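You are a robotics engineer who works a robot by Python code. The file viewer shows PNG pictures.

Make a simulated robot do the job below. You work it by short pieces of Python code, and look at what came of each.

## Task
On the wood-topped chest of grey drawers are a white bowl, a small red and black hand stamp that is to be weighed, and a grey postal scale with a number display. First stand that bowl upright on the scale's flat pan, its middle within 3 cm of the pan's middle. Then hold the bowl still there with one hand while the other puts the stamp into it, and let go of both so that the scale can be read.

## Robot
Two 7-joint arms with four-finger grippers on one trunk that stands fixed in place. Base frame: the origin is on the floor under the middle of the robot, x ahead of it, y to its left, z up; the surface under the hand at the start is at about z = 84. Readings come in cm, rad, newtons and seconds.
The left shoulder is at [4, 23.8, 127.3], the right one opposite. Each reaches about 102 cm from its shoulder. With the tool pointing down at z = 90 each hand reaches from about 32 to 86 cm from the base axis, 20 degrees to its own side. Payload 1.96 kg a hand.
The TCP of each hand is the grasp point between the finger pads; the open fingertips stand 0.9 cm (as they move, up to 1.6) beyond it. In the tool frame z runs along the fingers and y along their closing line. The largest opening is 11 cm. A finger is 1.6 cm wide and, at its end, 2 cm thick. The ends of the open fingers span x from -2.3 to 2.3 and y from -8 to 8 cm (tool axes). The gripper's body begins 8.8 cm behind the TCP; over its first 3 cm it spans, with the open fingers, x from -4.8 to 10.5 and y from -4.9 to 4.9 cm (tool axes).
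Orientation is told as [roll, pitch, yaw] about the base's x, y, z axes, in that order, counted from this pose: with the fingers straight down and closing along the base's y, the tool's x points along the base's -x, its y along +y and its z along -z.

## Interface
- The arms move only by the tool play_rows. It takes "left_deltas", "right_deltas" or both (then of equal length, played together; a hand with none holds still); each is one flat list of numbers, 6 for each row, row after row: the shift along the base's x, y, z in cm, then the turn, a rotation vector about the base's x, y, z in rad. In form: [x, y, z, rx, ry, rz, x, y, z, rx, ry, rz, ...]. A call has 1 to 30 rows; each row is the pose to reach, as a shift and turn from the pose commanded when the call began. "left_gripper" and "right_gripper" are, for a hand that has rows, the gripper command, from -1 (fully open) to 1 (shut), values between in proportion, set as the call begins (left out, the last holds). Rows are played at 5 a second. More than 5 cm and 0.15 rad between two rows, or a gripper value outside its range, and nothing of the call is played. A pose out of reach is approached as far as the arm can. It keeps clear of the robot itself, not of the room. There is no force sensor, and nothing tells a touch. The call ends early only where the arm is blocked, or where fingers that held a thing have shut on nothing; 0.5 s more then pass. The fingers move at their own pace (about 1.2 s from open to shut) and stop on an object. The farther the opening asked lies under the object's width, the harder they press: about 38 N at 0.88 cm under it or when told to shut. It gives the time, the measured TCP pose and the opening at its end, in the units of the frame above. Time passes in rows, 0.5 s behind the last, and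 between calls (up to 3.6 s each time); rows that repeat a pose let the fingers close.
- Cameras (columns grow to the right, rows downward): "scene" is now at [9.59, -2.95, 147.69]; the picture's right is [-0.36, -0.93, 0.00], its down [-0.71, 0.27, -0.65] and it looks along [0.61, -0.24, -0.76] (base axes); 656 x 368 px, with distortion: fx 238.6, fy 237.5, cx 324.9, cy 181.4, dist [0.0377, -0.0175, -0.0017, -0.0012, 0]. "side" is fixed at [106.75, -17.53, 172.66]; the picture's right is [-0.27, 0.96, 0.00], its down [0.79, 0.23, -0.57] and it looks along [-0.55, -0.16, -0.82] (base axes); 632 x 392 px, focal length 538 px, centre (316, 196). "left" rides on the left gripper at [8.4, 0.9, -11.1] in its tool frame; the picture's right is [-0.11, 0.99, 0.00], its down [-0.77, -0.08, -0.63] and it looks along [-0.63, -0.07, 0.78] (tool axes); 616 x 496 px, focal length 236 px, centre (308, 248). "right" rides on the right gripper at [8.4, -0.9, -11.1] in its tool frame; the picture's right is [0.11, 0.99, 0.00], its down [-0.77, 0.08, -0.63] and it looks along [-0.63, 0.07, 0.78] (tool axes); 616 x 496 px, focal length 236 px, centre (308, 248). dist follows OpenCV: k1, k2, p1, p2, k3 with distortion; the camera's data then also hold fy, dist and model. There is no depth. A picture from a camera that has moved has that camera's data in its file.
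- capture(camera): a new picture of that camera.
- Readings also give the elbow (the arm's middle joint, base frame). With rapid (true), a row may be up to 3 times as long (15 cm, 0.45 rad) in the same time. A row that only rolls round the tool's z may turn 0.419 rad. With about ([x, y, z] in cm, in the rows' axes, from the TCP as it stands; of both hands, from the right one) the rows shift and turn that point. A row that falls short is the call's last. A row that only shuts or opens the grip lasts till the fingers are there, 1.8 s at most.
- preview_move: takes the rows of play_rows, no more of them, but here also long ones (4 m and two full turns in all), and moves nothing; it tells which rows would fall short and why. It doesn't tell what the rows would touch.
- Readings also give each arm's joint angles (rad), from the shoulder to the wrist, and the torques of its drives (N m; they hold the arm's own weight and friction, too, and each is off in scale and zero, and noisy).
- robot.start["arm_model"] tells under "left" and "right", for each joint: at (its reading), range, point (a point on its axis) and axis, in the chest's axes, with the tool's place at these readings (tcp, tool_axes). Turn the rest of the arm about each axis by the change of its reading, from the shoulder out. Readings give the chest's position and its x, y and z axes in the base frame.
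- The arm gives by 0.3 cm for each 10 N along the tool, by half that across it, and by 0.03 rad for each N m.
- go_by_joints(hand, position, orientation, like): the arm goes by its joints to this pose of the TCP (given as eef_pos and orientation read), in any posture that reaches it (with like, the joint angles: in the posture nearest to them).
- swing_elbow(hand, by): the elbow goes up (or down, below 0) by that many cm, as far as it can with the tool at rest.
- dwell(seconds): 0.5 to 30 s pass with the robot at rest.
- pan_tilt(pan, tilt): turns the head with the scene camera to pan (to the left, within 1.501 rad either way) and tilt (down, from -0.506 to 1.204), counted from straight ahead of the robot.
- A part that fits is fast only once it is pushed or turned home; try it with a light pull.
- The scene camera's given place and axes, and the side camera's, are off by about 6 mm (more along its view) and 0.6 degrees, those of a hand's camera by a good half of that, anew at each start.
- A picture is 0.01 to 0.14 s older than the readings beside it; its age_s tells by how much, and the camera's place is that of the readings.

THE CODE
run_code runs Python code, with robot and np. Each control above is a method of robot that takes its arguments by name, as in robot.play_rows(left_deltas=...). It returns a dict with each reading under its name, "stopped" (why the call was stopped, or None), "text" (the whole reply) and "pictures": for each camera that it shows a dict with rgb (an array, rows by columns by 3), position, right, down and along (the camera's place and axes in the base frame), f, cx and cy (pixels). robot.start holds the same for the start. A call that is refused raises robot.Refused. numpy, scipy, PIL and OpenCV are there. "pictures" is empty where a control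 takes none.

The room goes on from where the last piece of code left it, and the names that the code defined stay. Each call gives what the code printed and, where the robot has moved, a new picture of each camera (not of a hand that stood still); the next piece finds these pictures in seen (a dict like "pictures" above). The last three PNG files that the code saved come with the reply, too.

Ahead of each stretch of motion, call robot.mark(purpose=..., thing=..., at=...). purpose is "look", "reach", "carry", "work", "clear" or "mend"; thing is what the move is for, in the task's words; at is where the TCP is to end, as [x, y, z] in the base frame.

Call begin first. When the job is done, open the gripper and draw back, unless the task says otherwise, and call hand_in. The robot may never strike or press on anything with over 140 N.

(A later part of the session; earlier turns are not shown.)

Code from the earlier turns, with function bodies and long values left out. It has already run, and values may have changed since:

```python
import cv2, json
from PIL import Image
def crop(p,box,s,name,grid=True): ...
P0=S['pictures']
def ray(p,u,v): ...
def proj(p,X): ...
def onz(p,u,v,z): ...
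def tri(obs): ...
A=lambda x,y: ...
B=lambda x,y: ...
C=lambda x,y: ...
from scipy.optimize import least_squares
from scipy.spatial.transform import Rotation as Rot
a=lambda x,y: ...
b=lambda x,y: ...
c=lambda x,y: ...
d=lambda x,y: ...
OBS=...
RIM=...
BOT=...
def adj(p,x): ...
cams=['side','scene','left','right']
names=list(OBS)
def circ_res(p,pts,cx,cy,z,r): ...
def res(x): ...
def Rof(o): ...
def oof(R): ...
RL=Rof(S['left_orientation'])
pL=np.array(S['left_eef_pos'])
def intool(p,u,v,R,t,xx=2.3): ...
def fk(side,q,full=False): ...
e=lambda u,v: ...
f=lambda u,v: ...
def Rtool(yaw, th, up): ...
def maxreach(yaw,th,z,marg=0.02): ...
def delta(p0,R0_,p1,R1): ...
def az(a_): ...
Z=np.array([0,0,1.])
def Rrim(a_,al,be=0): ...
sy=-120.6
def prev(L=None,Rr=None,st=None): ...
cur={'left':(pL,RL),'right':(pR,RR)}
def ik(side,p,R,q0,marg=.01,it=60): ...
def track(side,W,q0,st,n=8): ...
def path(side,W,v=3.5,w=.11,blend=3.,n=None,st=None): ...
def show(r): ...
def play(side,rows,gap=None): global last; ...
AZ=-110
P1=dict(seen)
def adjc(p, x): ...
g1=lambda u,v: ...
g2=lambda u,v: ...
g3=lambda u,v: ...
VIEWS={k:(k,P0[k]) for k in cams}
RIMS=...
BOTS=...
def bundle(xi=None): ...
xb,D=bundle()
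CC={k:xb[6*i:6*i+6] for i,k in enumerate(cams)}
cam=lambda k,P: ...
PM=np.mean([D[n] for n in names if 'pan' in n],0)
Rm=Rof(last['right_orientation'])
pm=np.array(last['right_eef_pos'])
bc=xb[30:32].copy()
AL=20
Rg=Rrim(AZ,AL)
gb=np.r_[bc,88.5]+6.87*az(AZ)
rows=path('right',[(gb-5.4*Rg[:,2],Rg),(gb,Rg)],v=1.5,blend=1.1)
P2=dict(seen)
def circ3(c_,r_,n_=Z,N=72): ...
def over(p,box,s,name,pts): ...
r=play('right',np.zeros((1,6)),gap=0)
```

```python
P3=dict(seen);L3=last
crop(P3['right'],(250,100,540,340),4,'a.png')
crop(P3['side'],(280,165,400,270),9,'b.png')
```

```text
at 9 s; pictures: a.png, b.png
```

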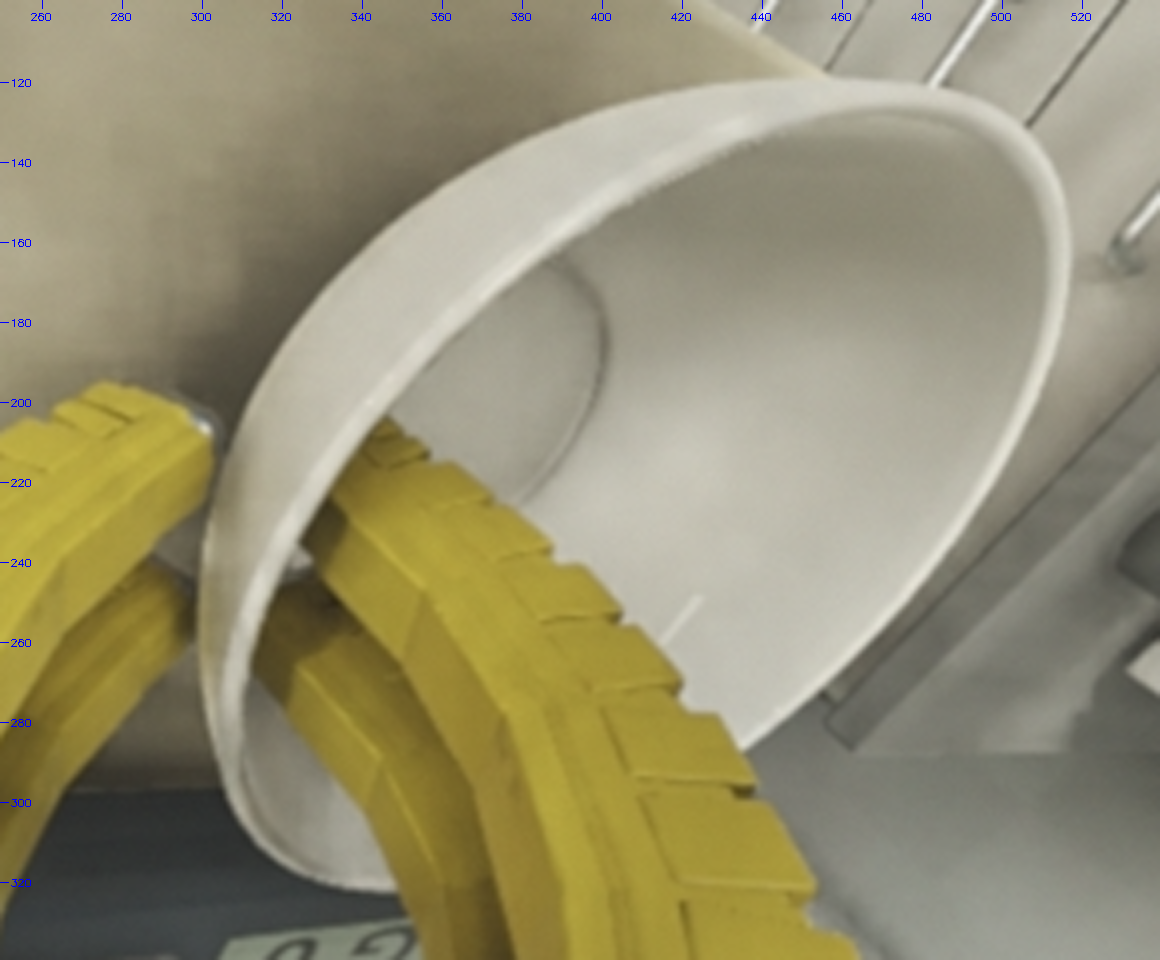

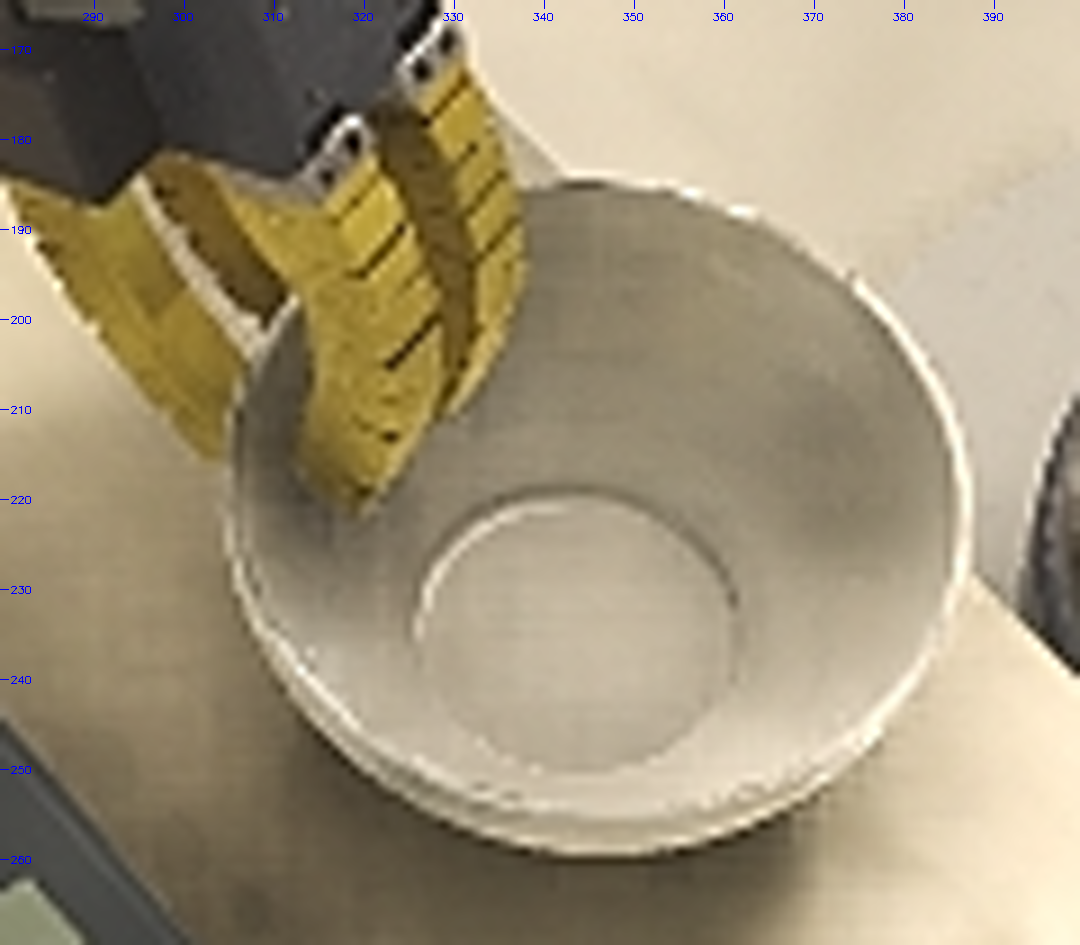

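```python
RIMR,BOTR,DEP=7.38,3.46,5.82
def curve_res(p,pts,X):
    u=proj(p,X);out=[]
    for q in pts:
        i=np.argmin(np.linalg.norm(u[:-1]-q,axis=1));e=u[i+1]-u[i];e/=np.linalg.norm(e);w=np.array(q)-u[i]
        out.append(e[0]*w[1]-e[1]*w[0])
    return out
def fitbowl(rims,bots,c0):
    def rs(v):
        n=np.array([v[3],v[4],1]);n/=np.linalg.norm(n);r=[]
        for p,pts in rims:r+=curve_res(p,pts,circ3(v[:3],RIMR,n,1440))
        for p,pts in bots:r+=curve_res(p,pts,circ3(v[:3]-DEP*n,BOTR,n,720))
        return r
    s=least_squares(rs,np.r_[c0,0,0],x_scale=[1,1,1,.1,.1]);n=np.r_[s.x[3:],1];n/=np.linalg.norm(n)
    print('rim c',np.round(s.x[:3],2),'n',np.round(n,3),'rms',np.sqrt(np.mean(s.fun**2)).round(2));return s.x[:3],n
h1=lambda L:[(250+u/4,100+v/4) for u,v in L];h2=lambda L:[(280+u/9,165+v/9) for u,v in L]
cr,cs_=cam('right',P3),cam('side',P3)
c3,n3=fitbowl([(cr,h1([(900,97),(1000,128),(1052,200),(1056,300),(1015,435),(940,560),(840,670),(760,735),(360,884),(280,852),(234,760),(247,620),(315,490),(420,355),(560,232),(740,130)])),(cs_,h2([(590,178),(740,211),(870,295),(950,430),(958,570),(880,720),(740,797),(600,815),(440,780),(320,690),(238,570)]))],
 [(cr,h1([(560,262),(596,300),(604,350),(580,430),(535,490)])),(cs_,h2([(570,488),(680,522),(738,605),(460,530),(412,620)]))],np.r_[bc,90.2])
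off=c3-6.8*n3-np.array(L3['right_eef_pos']);print(off)
BT=PM-2.0*az(-48)
tp=BT-off;print(tp)
p0,_=cur['right']
rows=path('right',[(p0+8.5*Z,Rg),(tp+4*Z-np.array([4,-2.4,0]),Rg),(tp+2.5*Z,Rg)],v=2.6,blend=2.0)
print(robot.preview_move(right_deltas=rows.ravel().tolist())['text']);print(np.round(rows[:,:3],1))
```

```text
rim c [ 56.77 -25.49  90.47] n [0.009 0.027 1.   ] rms 0.54
[ 2.84354097  5.96767229 -4.88504147]
[ 76.21931016 -45.20112172  93.09970445]
every row is in reach
[[  0.   -0.    0.5]
 [  0.   -0.    1.6]
 [  0.   -0.    3.5]
 [  0.1  -0.1   5.9]
 [  0.7  -0.4   7.7]
 [  2.3  -1.4   8.4]
 [  4.4  -2.6   8.5]
 [  6.5  -3.9   8.5]
 [  8.7  -5.2   8.5]
 [ 10.8  -6.5   8.6]
 [ 13.   -7.8   8.6]
 [ 15.2  -9.1   8.6]
 [ 17.3 -10.4   8.5]
 [ 19.4 -11.7   8.1]
 [ 20.9 -12.6   7.6]
 [ 21.9 -13.2   7.2]
 [ 22.3 -13.4   7.1]]
at 9 s; pictures: scene, side
```

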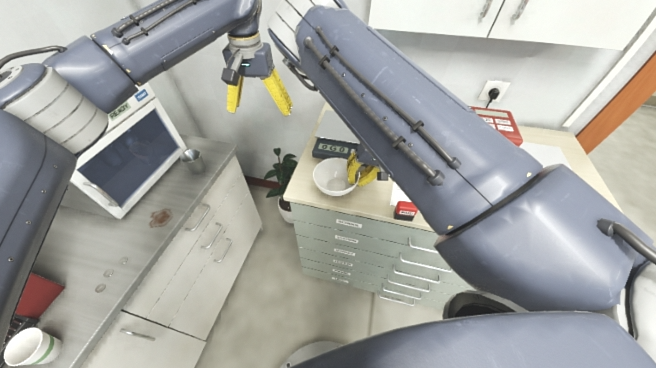

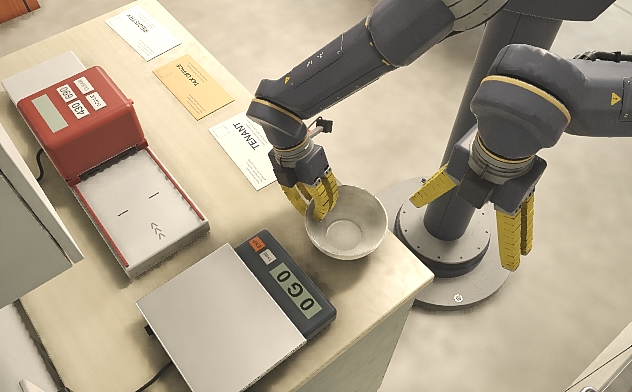

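```python
k0=onz(cam('scene',P3),368,28,119.8);k1=onz(cam('scene',P3),621,50,119.8);print(k0,k1)
ed=(k1-k0)/np.linalg.norm(k1-k0);nw=np.array([ed[1],-ed[0],0]);wr=tp+2.5*Z-22.8*Rg[:,2];dist=(wr-k0)@nw;print(nw,dist)
assert dist>8.3
robot.mark(purpose='carry',thing='white bowl',at=np.round(tp,1).tolist())
r=play('right',rows)
```

```text
[ 87.7582944  -48.83062593 119.8       ] [  46.48564129 -107.87412234  119.8       ]
[-0.81960865  0.57292378  0.        ] 9.524594601243432
stopped None
time_s 12.5
left_eef_pos [66.2, -7.91, 113.04]
left_orientation [-0.002, -0.002, -0.456]
left_finger_gap 10.99
left_joint angles [1.595, 0.003, -1.354, 1.117, 2.285, -2.218, 1.442]
left_elbow [48.23, 20.83, 129.37]
right_eef_pos [76.2, -45.21, 95.67]
right_orientation [0.344, 0.004, -0.347]
right_finger_gap 0.43
right_joint angles [1.595, 0.117, 2.096, 0.721, 0.951, 1.682, 2.14]
right_joint torques [38.36, -2.1, -4.63, -6.23, 0.46, 0.61, -0.22]
right_elbow [47.62, -31.79, 126.8]
cmd [ 76.22 -45.2   95.6 ] [ 0.349  0.    -0.349]
at 13 s; pictures: scene, right, side
```

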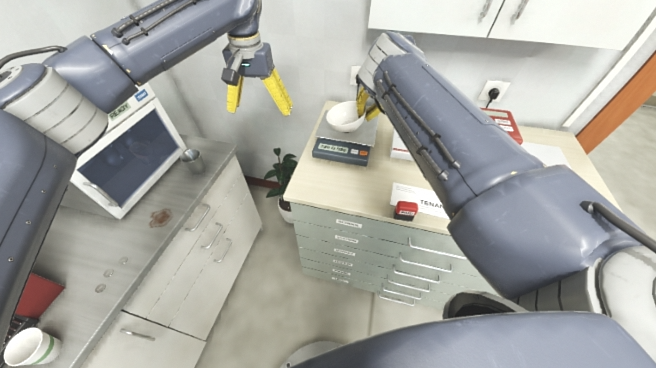

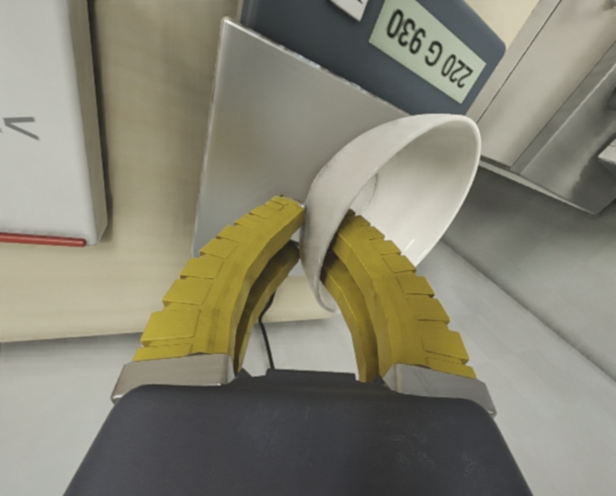

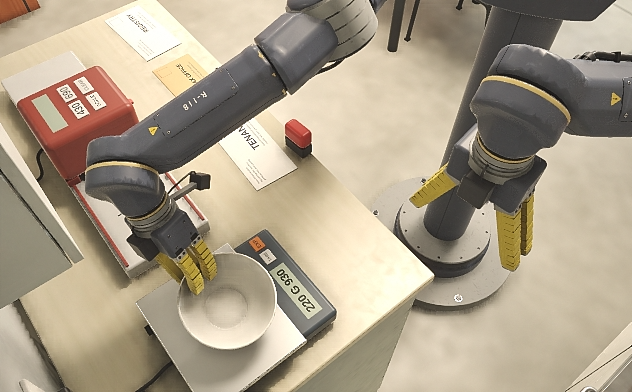

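```python
P4=dict(seen);L4=last
crop(P4['right'],(250,100,540,340),4,'a.png')
crop(P4['side'],(165,240,295,360),8,'b.png')
crop(P4['scene'],(305,80,395,170),11,'c.png')
```

```text
at 13 s; pictures: a.png, b.png, c.png
```

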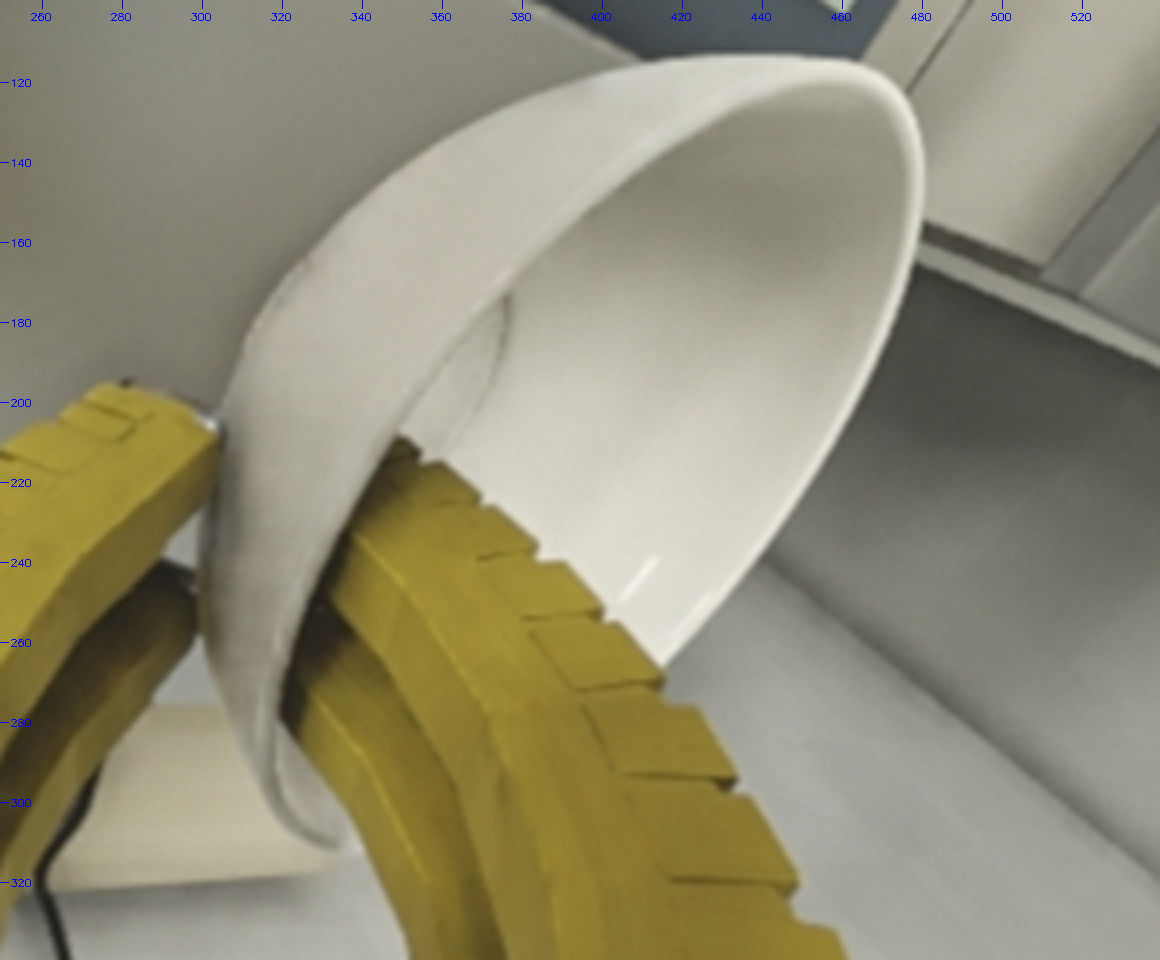

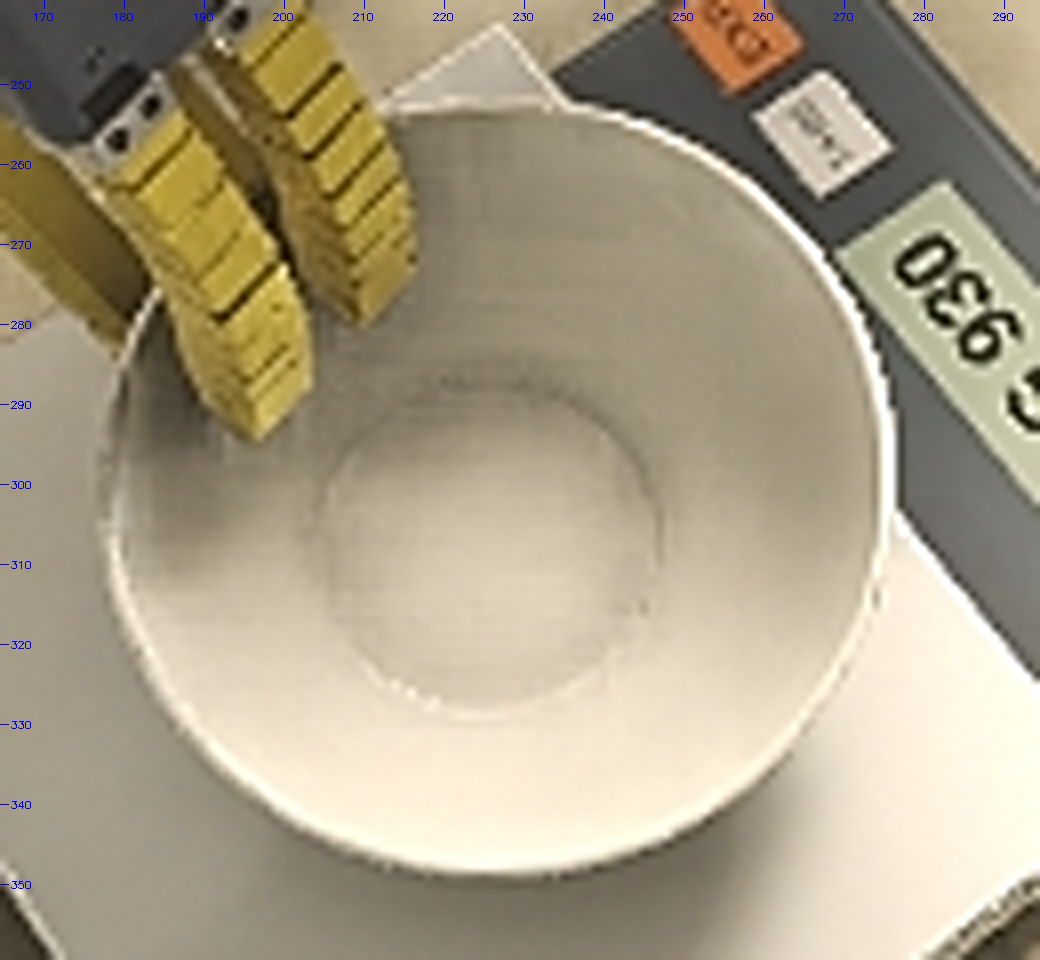

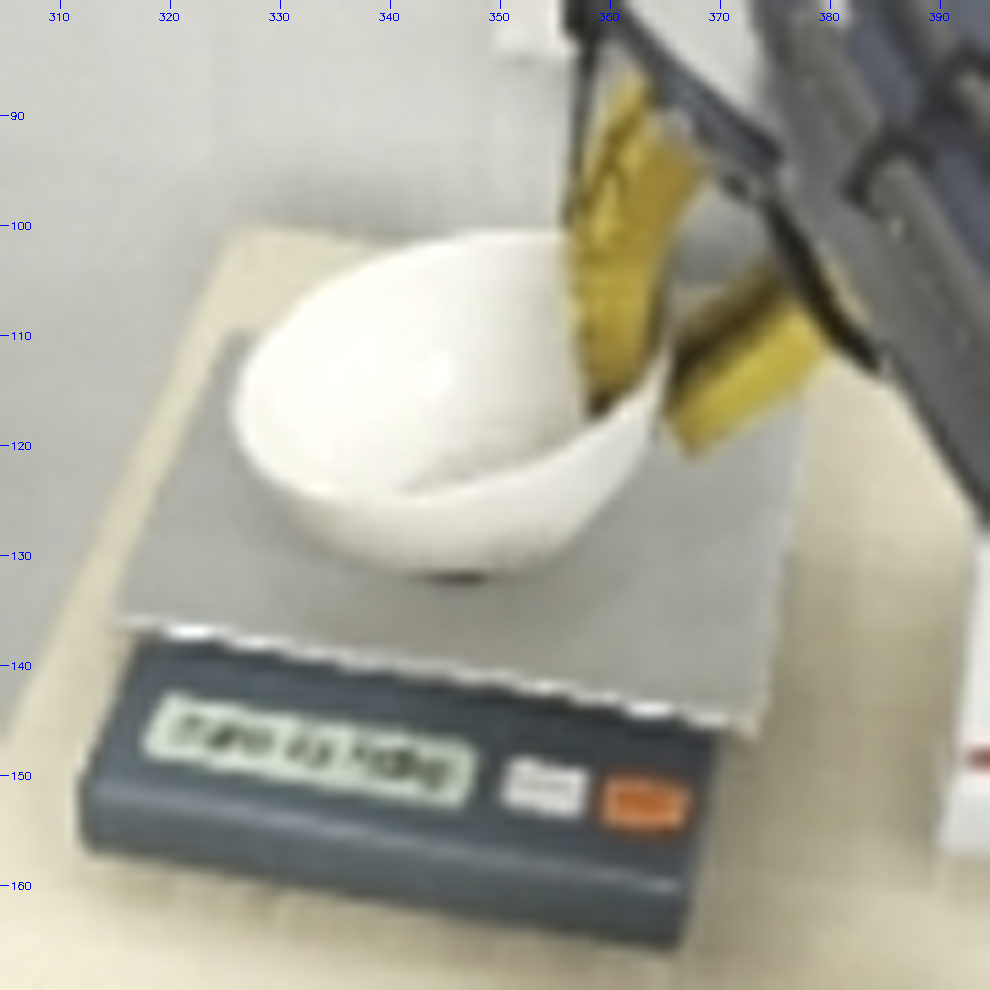

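```python
h2=lambda L:[(165+u/8,240+v/8) for u,v in L];h3=lambda L:[(305+u/11-.5,80+v/11-.5) for u,v in L]
cr,cs_,cn=cam('right',P4),cam('side',P4),cam('scene',P4)
c4,n4=fitbowl([(cr,h1([(830,70),(895,102),(917,180),(900,290),(855,405),(790,520),(700,630),(325,840),(280,800),(272,720),(310,585),(375,455),(470,315),(590,197),(720,103)])),
 (cs_,h2([(520,102),(660,132),(790,215),(865,335),(887,480),(850,650),(750,785),(620,858),(480,875),(330,835),(200,740),(125,600),(108,480)])),
 (cn,h3([(500,232),(380,255),(280,325),(238,405),(280,475),(380,497),(500,475),(600,425)]))],
 [(cr,h1([(508,305),(500,360),(470,420)])),(cs_,h2([(500,382),(600,415),(655,500),(660,560),(320,510),(380,415)]))],np.r_[79,-39,96])
foot=c4-6.8*n4;print('foot',foot,foot-PM,'tilt',np.degrees(np.arccos(n4[2])),np.degrees(np.arctan2(n4[1],n4[0])))
print('pan FR in right',onz(cr,224,17,PM[2]),D['panFR'],'BR',onz(cr,192,262,PM[2]),D['panBR'])
print(tri([(cr,224,17),(cs_,*h2([(498,24)])[0]),(cn,*h3([(760,732)])[0])]))
print('TCP rel',np.array(L4['right_eef_pos'])-c4,(np.array(L4['right_eef_pos'])-c4)@n4,(np.array(L3['right_eef_pos'])-c3)@n3)
over(cr,(150,0,540,340),3,'a.png',np.array([D[a_]+(D[b_]-D[a_])*t for a_,b_ in[('panFL','panFR'),('panFR','panBR'),('panBR','panBL'),('panBL','panFL')] for t in np.linspace(0,1,15)]+[D[k] for k in names if 'disp' in k]))
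over(cs_,(120,215,350,392),5,'b.png',np.array([D[k] for k in names]))
```

```text
rim c [ 79.25 -38.57  96.01] n [0.092 0.24  0.966] rms 0.58
foot [ 78.62225925 -40.2008952   89.44267919] [-1.7788531   0.51884389  1.22801621] tilt 14.881187205394076 69.0444259176764
pan FR in right [ 66.2584839  -44.79472552  88.21466299] [ 66.31192805 -44.82660381  88.18500618] BR [ 80.35303977 -54.66729792  88.21466299] [ 81.32630895 -55.33876266  88.22108078]
(array([ 66.24, -44.9 ,  87.97]), [[-2.3, 0.5], [0.6, -0.0], [-0.1, -0.1]])
TCP rel [-3.04682908 -6.63994329 -0.34461029] -2.2053511308516334 -2.102298468214066
at 13 s; pictures: a.png, b.png
```

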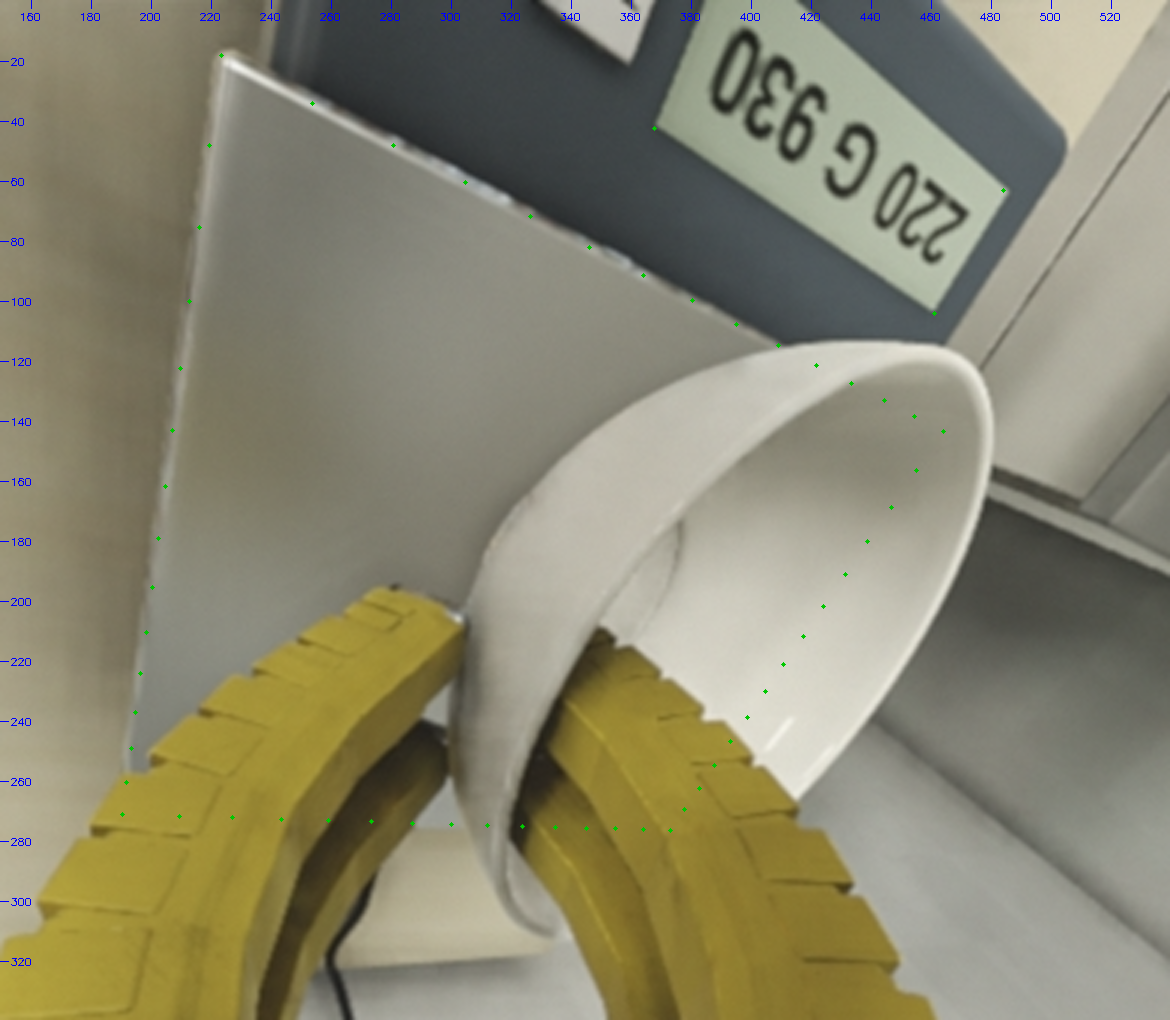

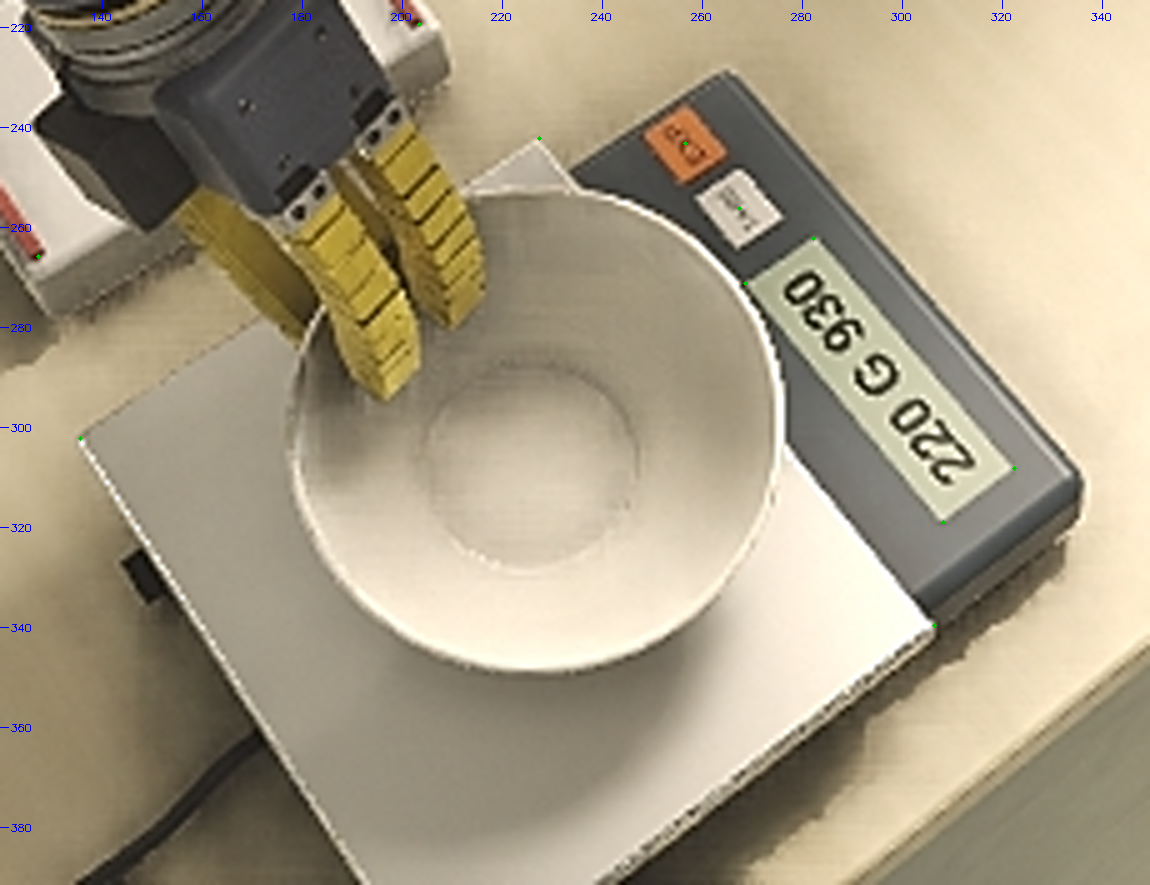

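```python
pm=np.array(L4['right_eef_pos']);pin=pm+.3*Rg[:,2]
ax=np.cross(n4,Z);Rl=Rot.from_rotvec(ax/np.linalg.norm(ax)*np.arccos(n4[2]))
BT=PM-2.1*az(-48)
tp=np.r_[BT[:2],95.15]-Rl.apply(c4-pin)-.3*Rg[:,2];print(tp)
robot.mark(purpose='carry',thing='white bowl',at=np.round(tp,1).tolist())
r=play('right',path('right',[(tp,Rg)],n=7))
```

```text
[ 76.09287358 -45.42368895  92.98045108]
stopped None
time_s 14.2
left_eef_pos [66.18, -7.91, 113.05]
left_orientation [-0.002, -0.002, -0.456]
left_finger_gap 10.99
left_joint angles [1.595, 0.003, -1.354, 1.117, 2.285, -2.218, 1.442]
left_elbow [48.23, 20.83, 129.37]
right_eef_pos [76.17, -45.49, 93.15]
right_orientation [0.354, -0.003, -0.349]
right_finger_gap 0.88
right_joint angles [1.552, 0.134, 2.103, 0.686, 0.991, 1.655, 2.15]
right_joint torques [34.94, -2.57, -4.1, -6.47, 0.17, 0.77, -0.21]
right_elbow [47.34, -32.72, 124.5]
cmd [ 76.09 -45.42  92.98] [ 0.349  0.    -0.349]
at 14 s; pictures: scene, right, side
```

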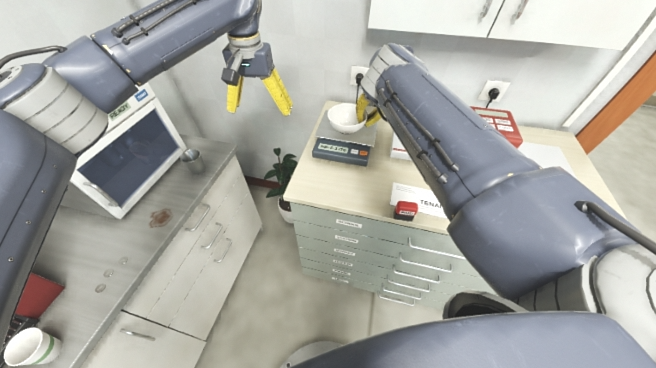

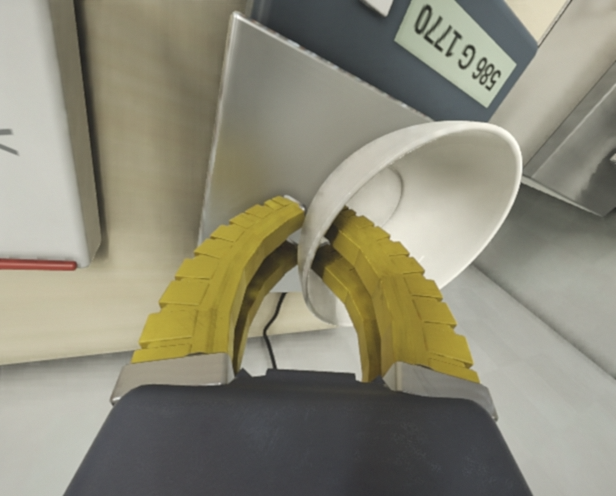

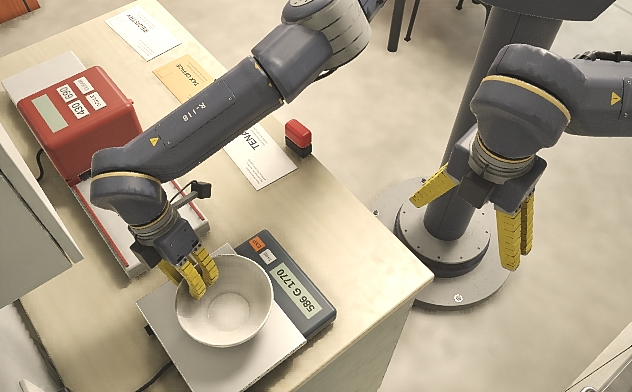

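```python
P5=dict(seen);L5=last
crop(P5['right'],(250,100,540,340),4,'a.png')
crop(P5['side'],(165,240,295,360),8,'b.png')
crop(P5['scene'],(305,80,395,170),11,'c.png')
```

```text
at 14 s; pictures: a.png, b.png, c.png
```

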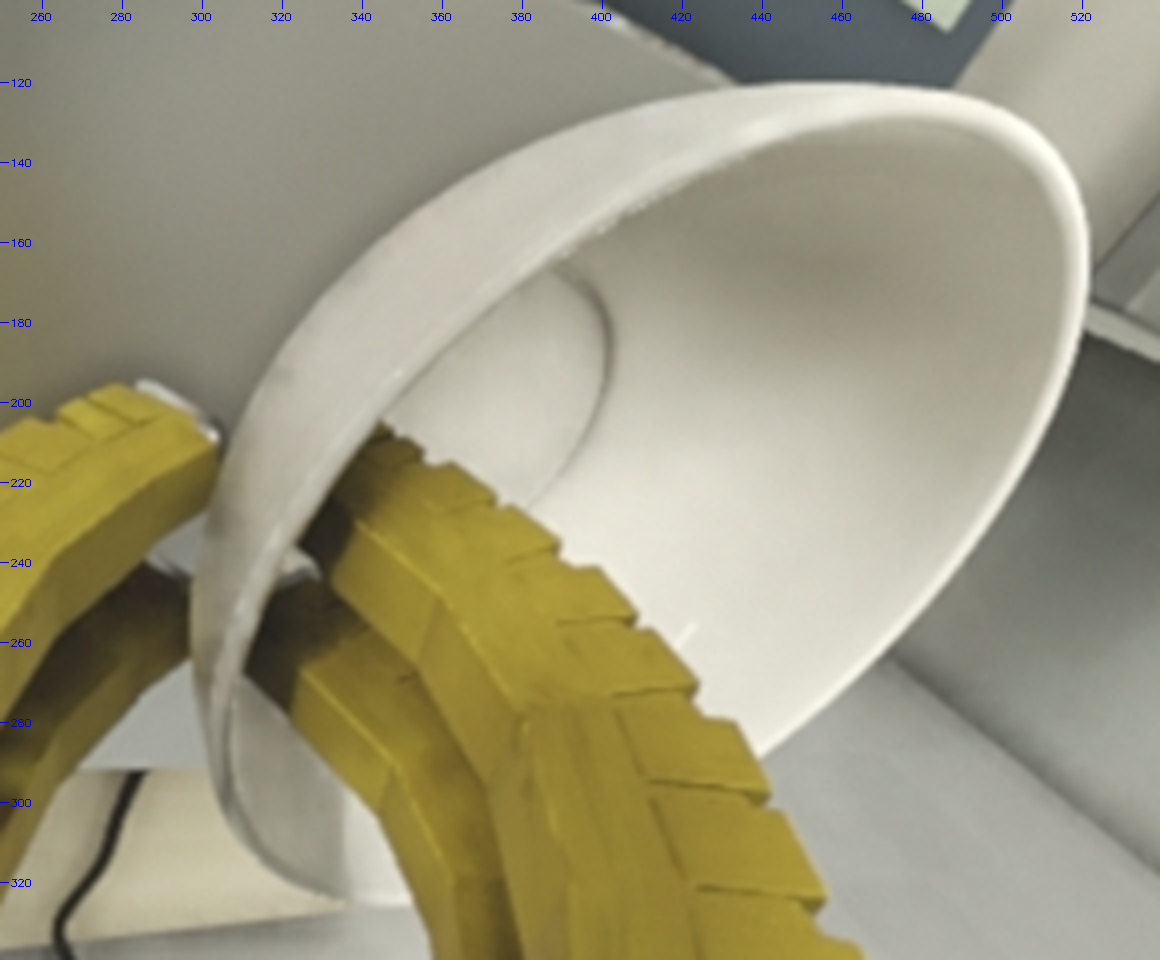

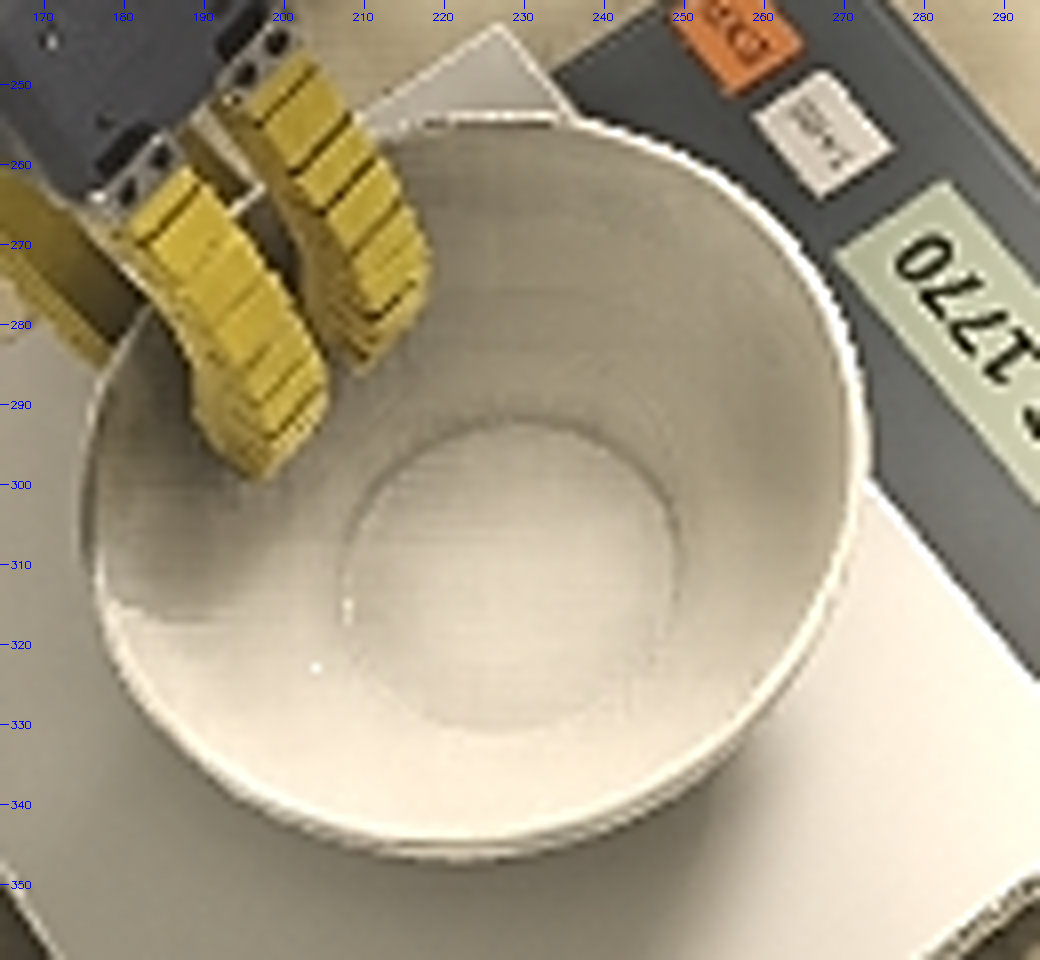

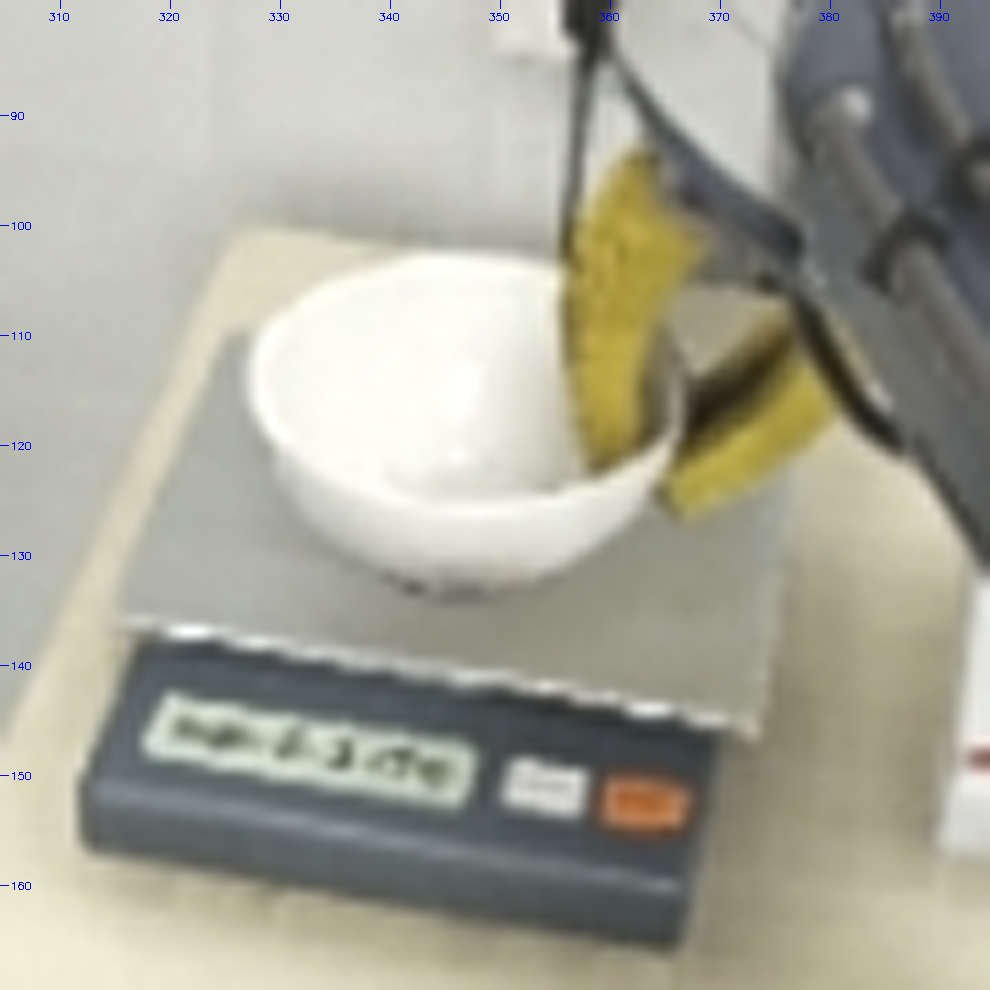

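```python
cr,cs_,cn=cam('right',P5),cam('side',P5),cam('scene',P5)
c5,n5=fitbowl([(cr,h1([(910,104),(1010,128),(1066,195),(1075,290),(1045,400),(990,510),(900,630),(790,725),(330,895),(260,855),(222,760),(240,640),(305,510),(400,380),(560,245),(750,137)])),
 (cs_,h2([(520,116),(660,148),(770,222),(840,325),(863,450),(830,600),(750,720),(620,810),(460,843),(310,818),(185,740),(105,610),(88,480)])),
 (cn,h3([(470,255),(360,272),(280,320),(252,385),(295,458),(390,500),(500,508),(600,485),(675,405)]))],
 [(cr,h1([(565,270),(598,302),(609,350),(590,425),(545,492)])),(cs_,h2([(520,418),(620,452),(672,520),(680,575),(345,560),(400,468)]))],np.r_[79,-39,95])
print(c5-PM,np.linalg.norm((c5-PM)[:2]),c5-6.9*n5-PM)
zt=83.3
for uv in [e(218,552),e(455,752),e(590,662)]:print('side',np.round(onz(cs_,*uv,zt),2))
for uv in [f(228,542),f(513,582)]:print('scene',np.round(onz(cn,*uv,zt),2))
for uv in [c(104,176),c(42,80)]:print('left',np.round(onz(cam('left',P0),*uv,zt),2))
def boxpts(cx,cy,z0,yaw,L,W,H,R=None,n=7):
    out=[]
    for t in np.linspace(-1,1,n):
        for s1 in(-1,1):
            for s2 in(-1,1): out+=[(t,s1,s2),(s1,t,s2),(s1,s2,t)]
    out=np.array(out)*[L/2,W/2,H/2]
    return Rot.from_euler('z',yaw,degrees=True).apply(out)+[cx,cy,z0+H/2]
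bp=boxpts(38.0,-40.25,zt,59.4,5.4,2.9,6.3)
over(cs_,(270,105,330,170),14,'a.png',bp);over(cn,(380,185,430,230),18,'b.png',bp)
```

```text
rim c [ 78.86 -39.35  95.31] n [0.008 0.02  1.   ] rms 0.57
[-1.53620433  1.37401677  7.09287192] 2.0610302860622696 [-1.5947758   1.23922158  0.19443734]
side [ 37.92 -43.38  83.3 ]
side [ 40.61 -38.76  83.3 ]
side [ 38.37 -37.29  83.3 ]
scene [ 38.31 -37.51  83.3 ]
scene [ 35.56 -42.14  83.3 ]
left [ 40.49 -38.94  83.3 ]
left [ 38.21 -37.6   83.3 ]
at 14 s; pictures: a.png, b.png
```

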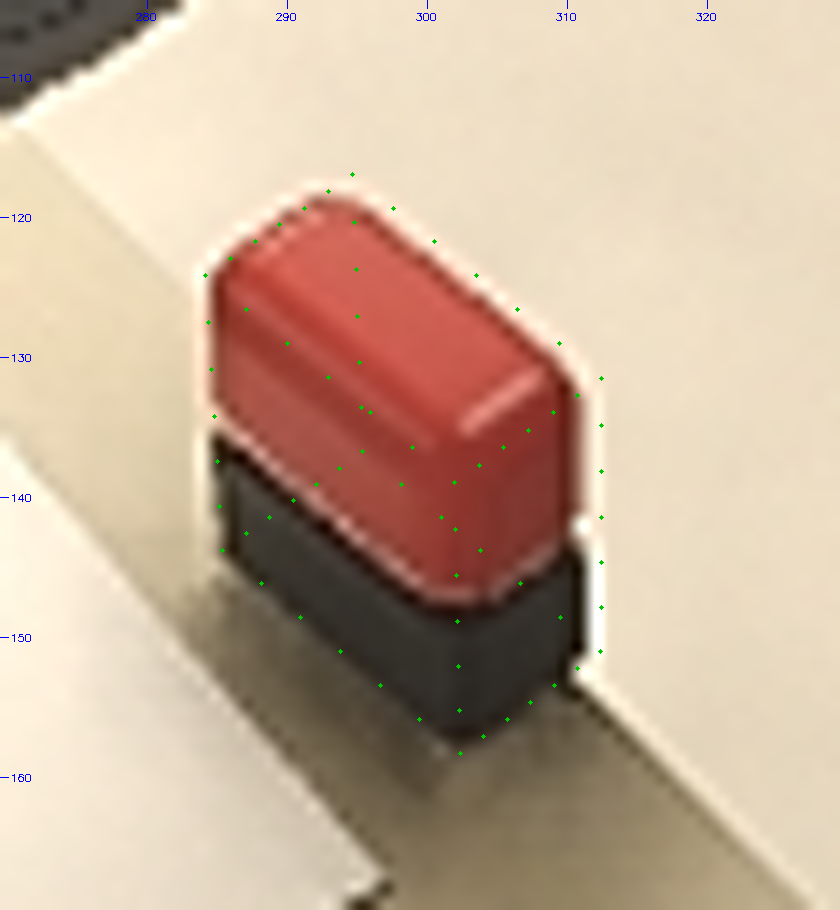

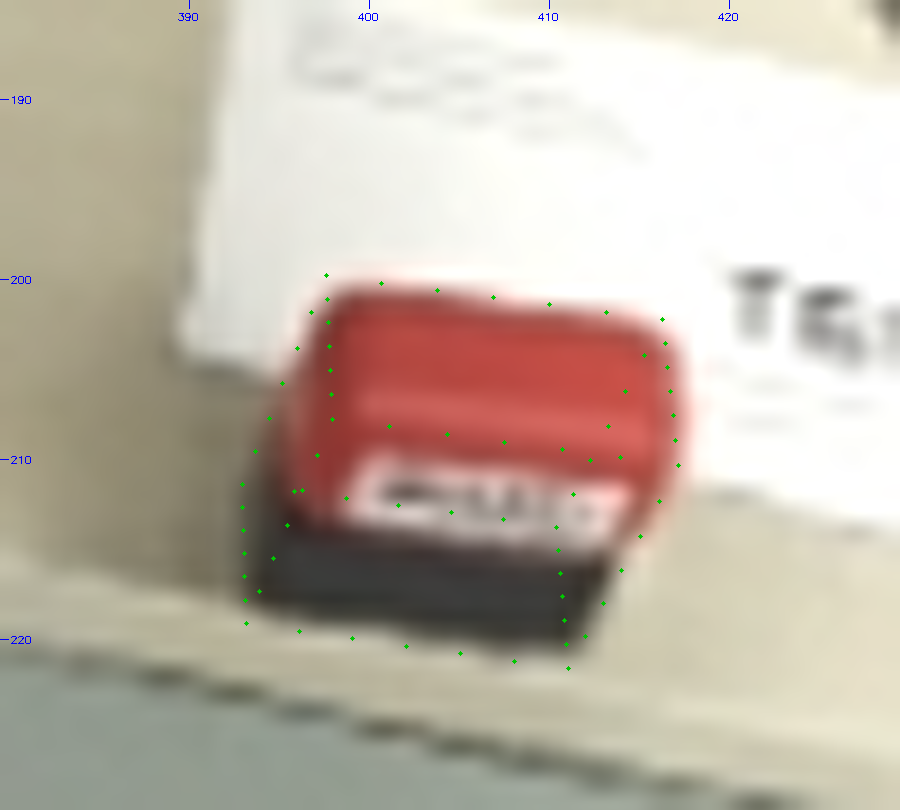

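```python
R1=Rof([0.295,-0.004,-0.345]);p1=np.array([57.08,-29.2,94.23])
print('outer edge gap4',[intool(cam('right',P1),*g2(*q),R1,p1)[1:].tolist() for q in[(770,558),(818,605),(862,660),(915,720),(970,810),(1015,915)]])
R5=Rof(L5['right_orientation']);p5=np.array(L5['right_eef_pos'])
shut=np.array([intool(cam('right',P5),*q,R5,p5)[1:] for q in h1([(385,422),(455,463),(520,505),(598,567),(660,630),(735,720),(790,800),(828,895)])]);print('shut',shut.tolist())
# camera housing check
cb=np.array([np.array([8.4,.9,-11.1])+i*1.4*np.array([-.11,.99,0])+j*1.4*np.array([-.77,-.08,-.63])-k*np.array([-.63,-.07,.78]) for i in(-1,0,1) for j in(-1,0,1) for k in(0,1.3,2.6) if abs(i)+abs(j)+(k!=1.3)>=2])
over(cn,(205,45,275,105),14,'a.png',pL+cb@RL.T)
cbr=cb*[1,-1,1];over(cs_,(150,160,230,230),12,'b.png',p5+cbr@R5.T)
SC=np.array([38.03,-40.35,89.7])
def grasp_tcp(R,inset=1.3,down=1.3): return SC-(2.75-inset)*az(sy)-down*Z-R@np.array([1.5,0,.2])
Rp=Rtool(sy,64,False);g=grasp_tcp(Rp);print(g,'cam low',(g+cb@Rp.T)[:,2].min())
for yaw in(-43,-48,-53):
  for th in(64,68,72):
    out=[]
    for aa in(5.6,5.2,4.8,4.4):
        Rq=Rtool(yaw,th,False)
        W=[(g-7*Rp[:,2]+1*Z,Rp),(g,Rp),(g+8*Z,Rp),(np.r_[PM[:2],104]-(aa+1)*az(-48),Rq),(np.r_[PM[:2],97.3]-aa*az(-48),Rq)]
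        t=prev(W);out.append('ok' if 'every' in t else t[t.find('short by'):][:16])
    print(yaw,th,out,maxreach(yaw,th,97.3)[4])
```

```text
outer edge gap4 [[3.85, 0.84], [4.35, -0.73], [4.62, -2.28], [4.93, -3.65], [4.98, -5.32], [4.79, -6.81]]
shut [[2.09, 0.55], [2.91, -0.4], [3.58, -1.29], [4.22, -2.48], [4.58, -3.55], [4.86, -4.84], [4.95, -5.81], [4.8, -6.78]]
[ 38.52489113 -39.5131848   89.8358653 ] cam low 85.07474946059399
-43 64 ['ok', 'ok', 'short by 1.2 cm ', 'short by 2.3 cm '] 5.31
-43 68 ['ok', 'ok', 'short by 1.1 cm ', 'short by 2.3 cm '] 4.98
-43 72 ['ok', 'short by 1.1 cm ', 'short by 2.0 cm ', 'short by 2.3 cm '] 4.79
-48 64 ['ok', 'ok', 'short by 1.2 cm ', 'short by 1.2 cm '] 5.05
-48 68 ['ok', 'ok', 'ok', 'short by 1.0 cm '] 4.73
-48 72 ['ok', 'ok', 'ok', 'short by 1.1 cm '] 4.55
-53 64 ['ok', 'ok', 'short by 0.9 cm ', 'short by 2.0 cm '] 5.12
-53 68 ['ok', 'ok', 'ok', 'short by 1.2 cm '] 4.82
-53 72 ['ok', 'ok', 'ok', 'short by 1.2 cm '] 4.66
at 14 s; pictures: scene, side, a.png, b.png
```

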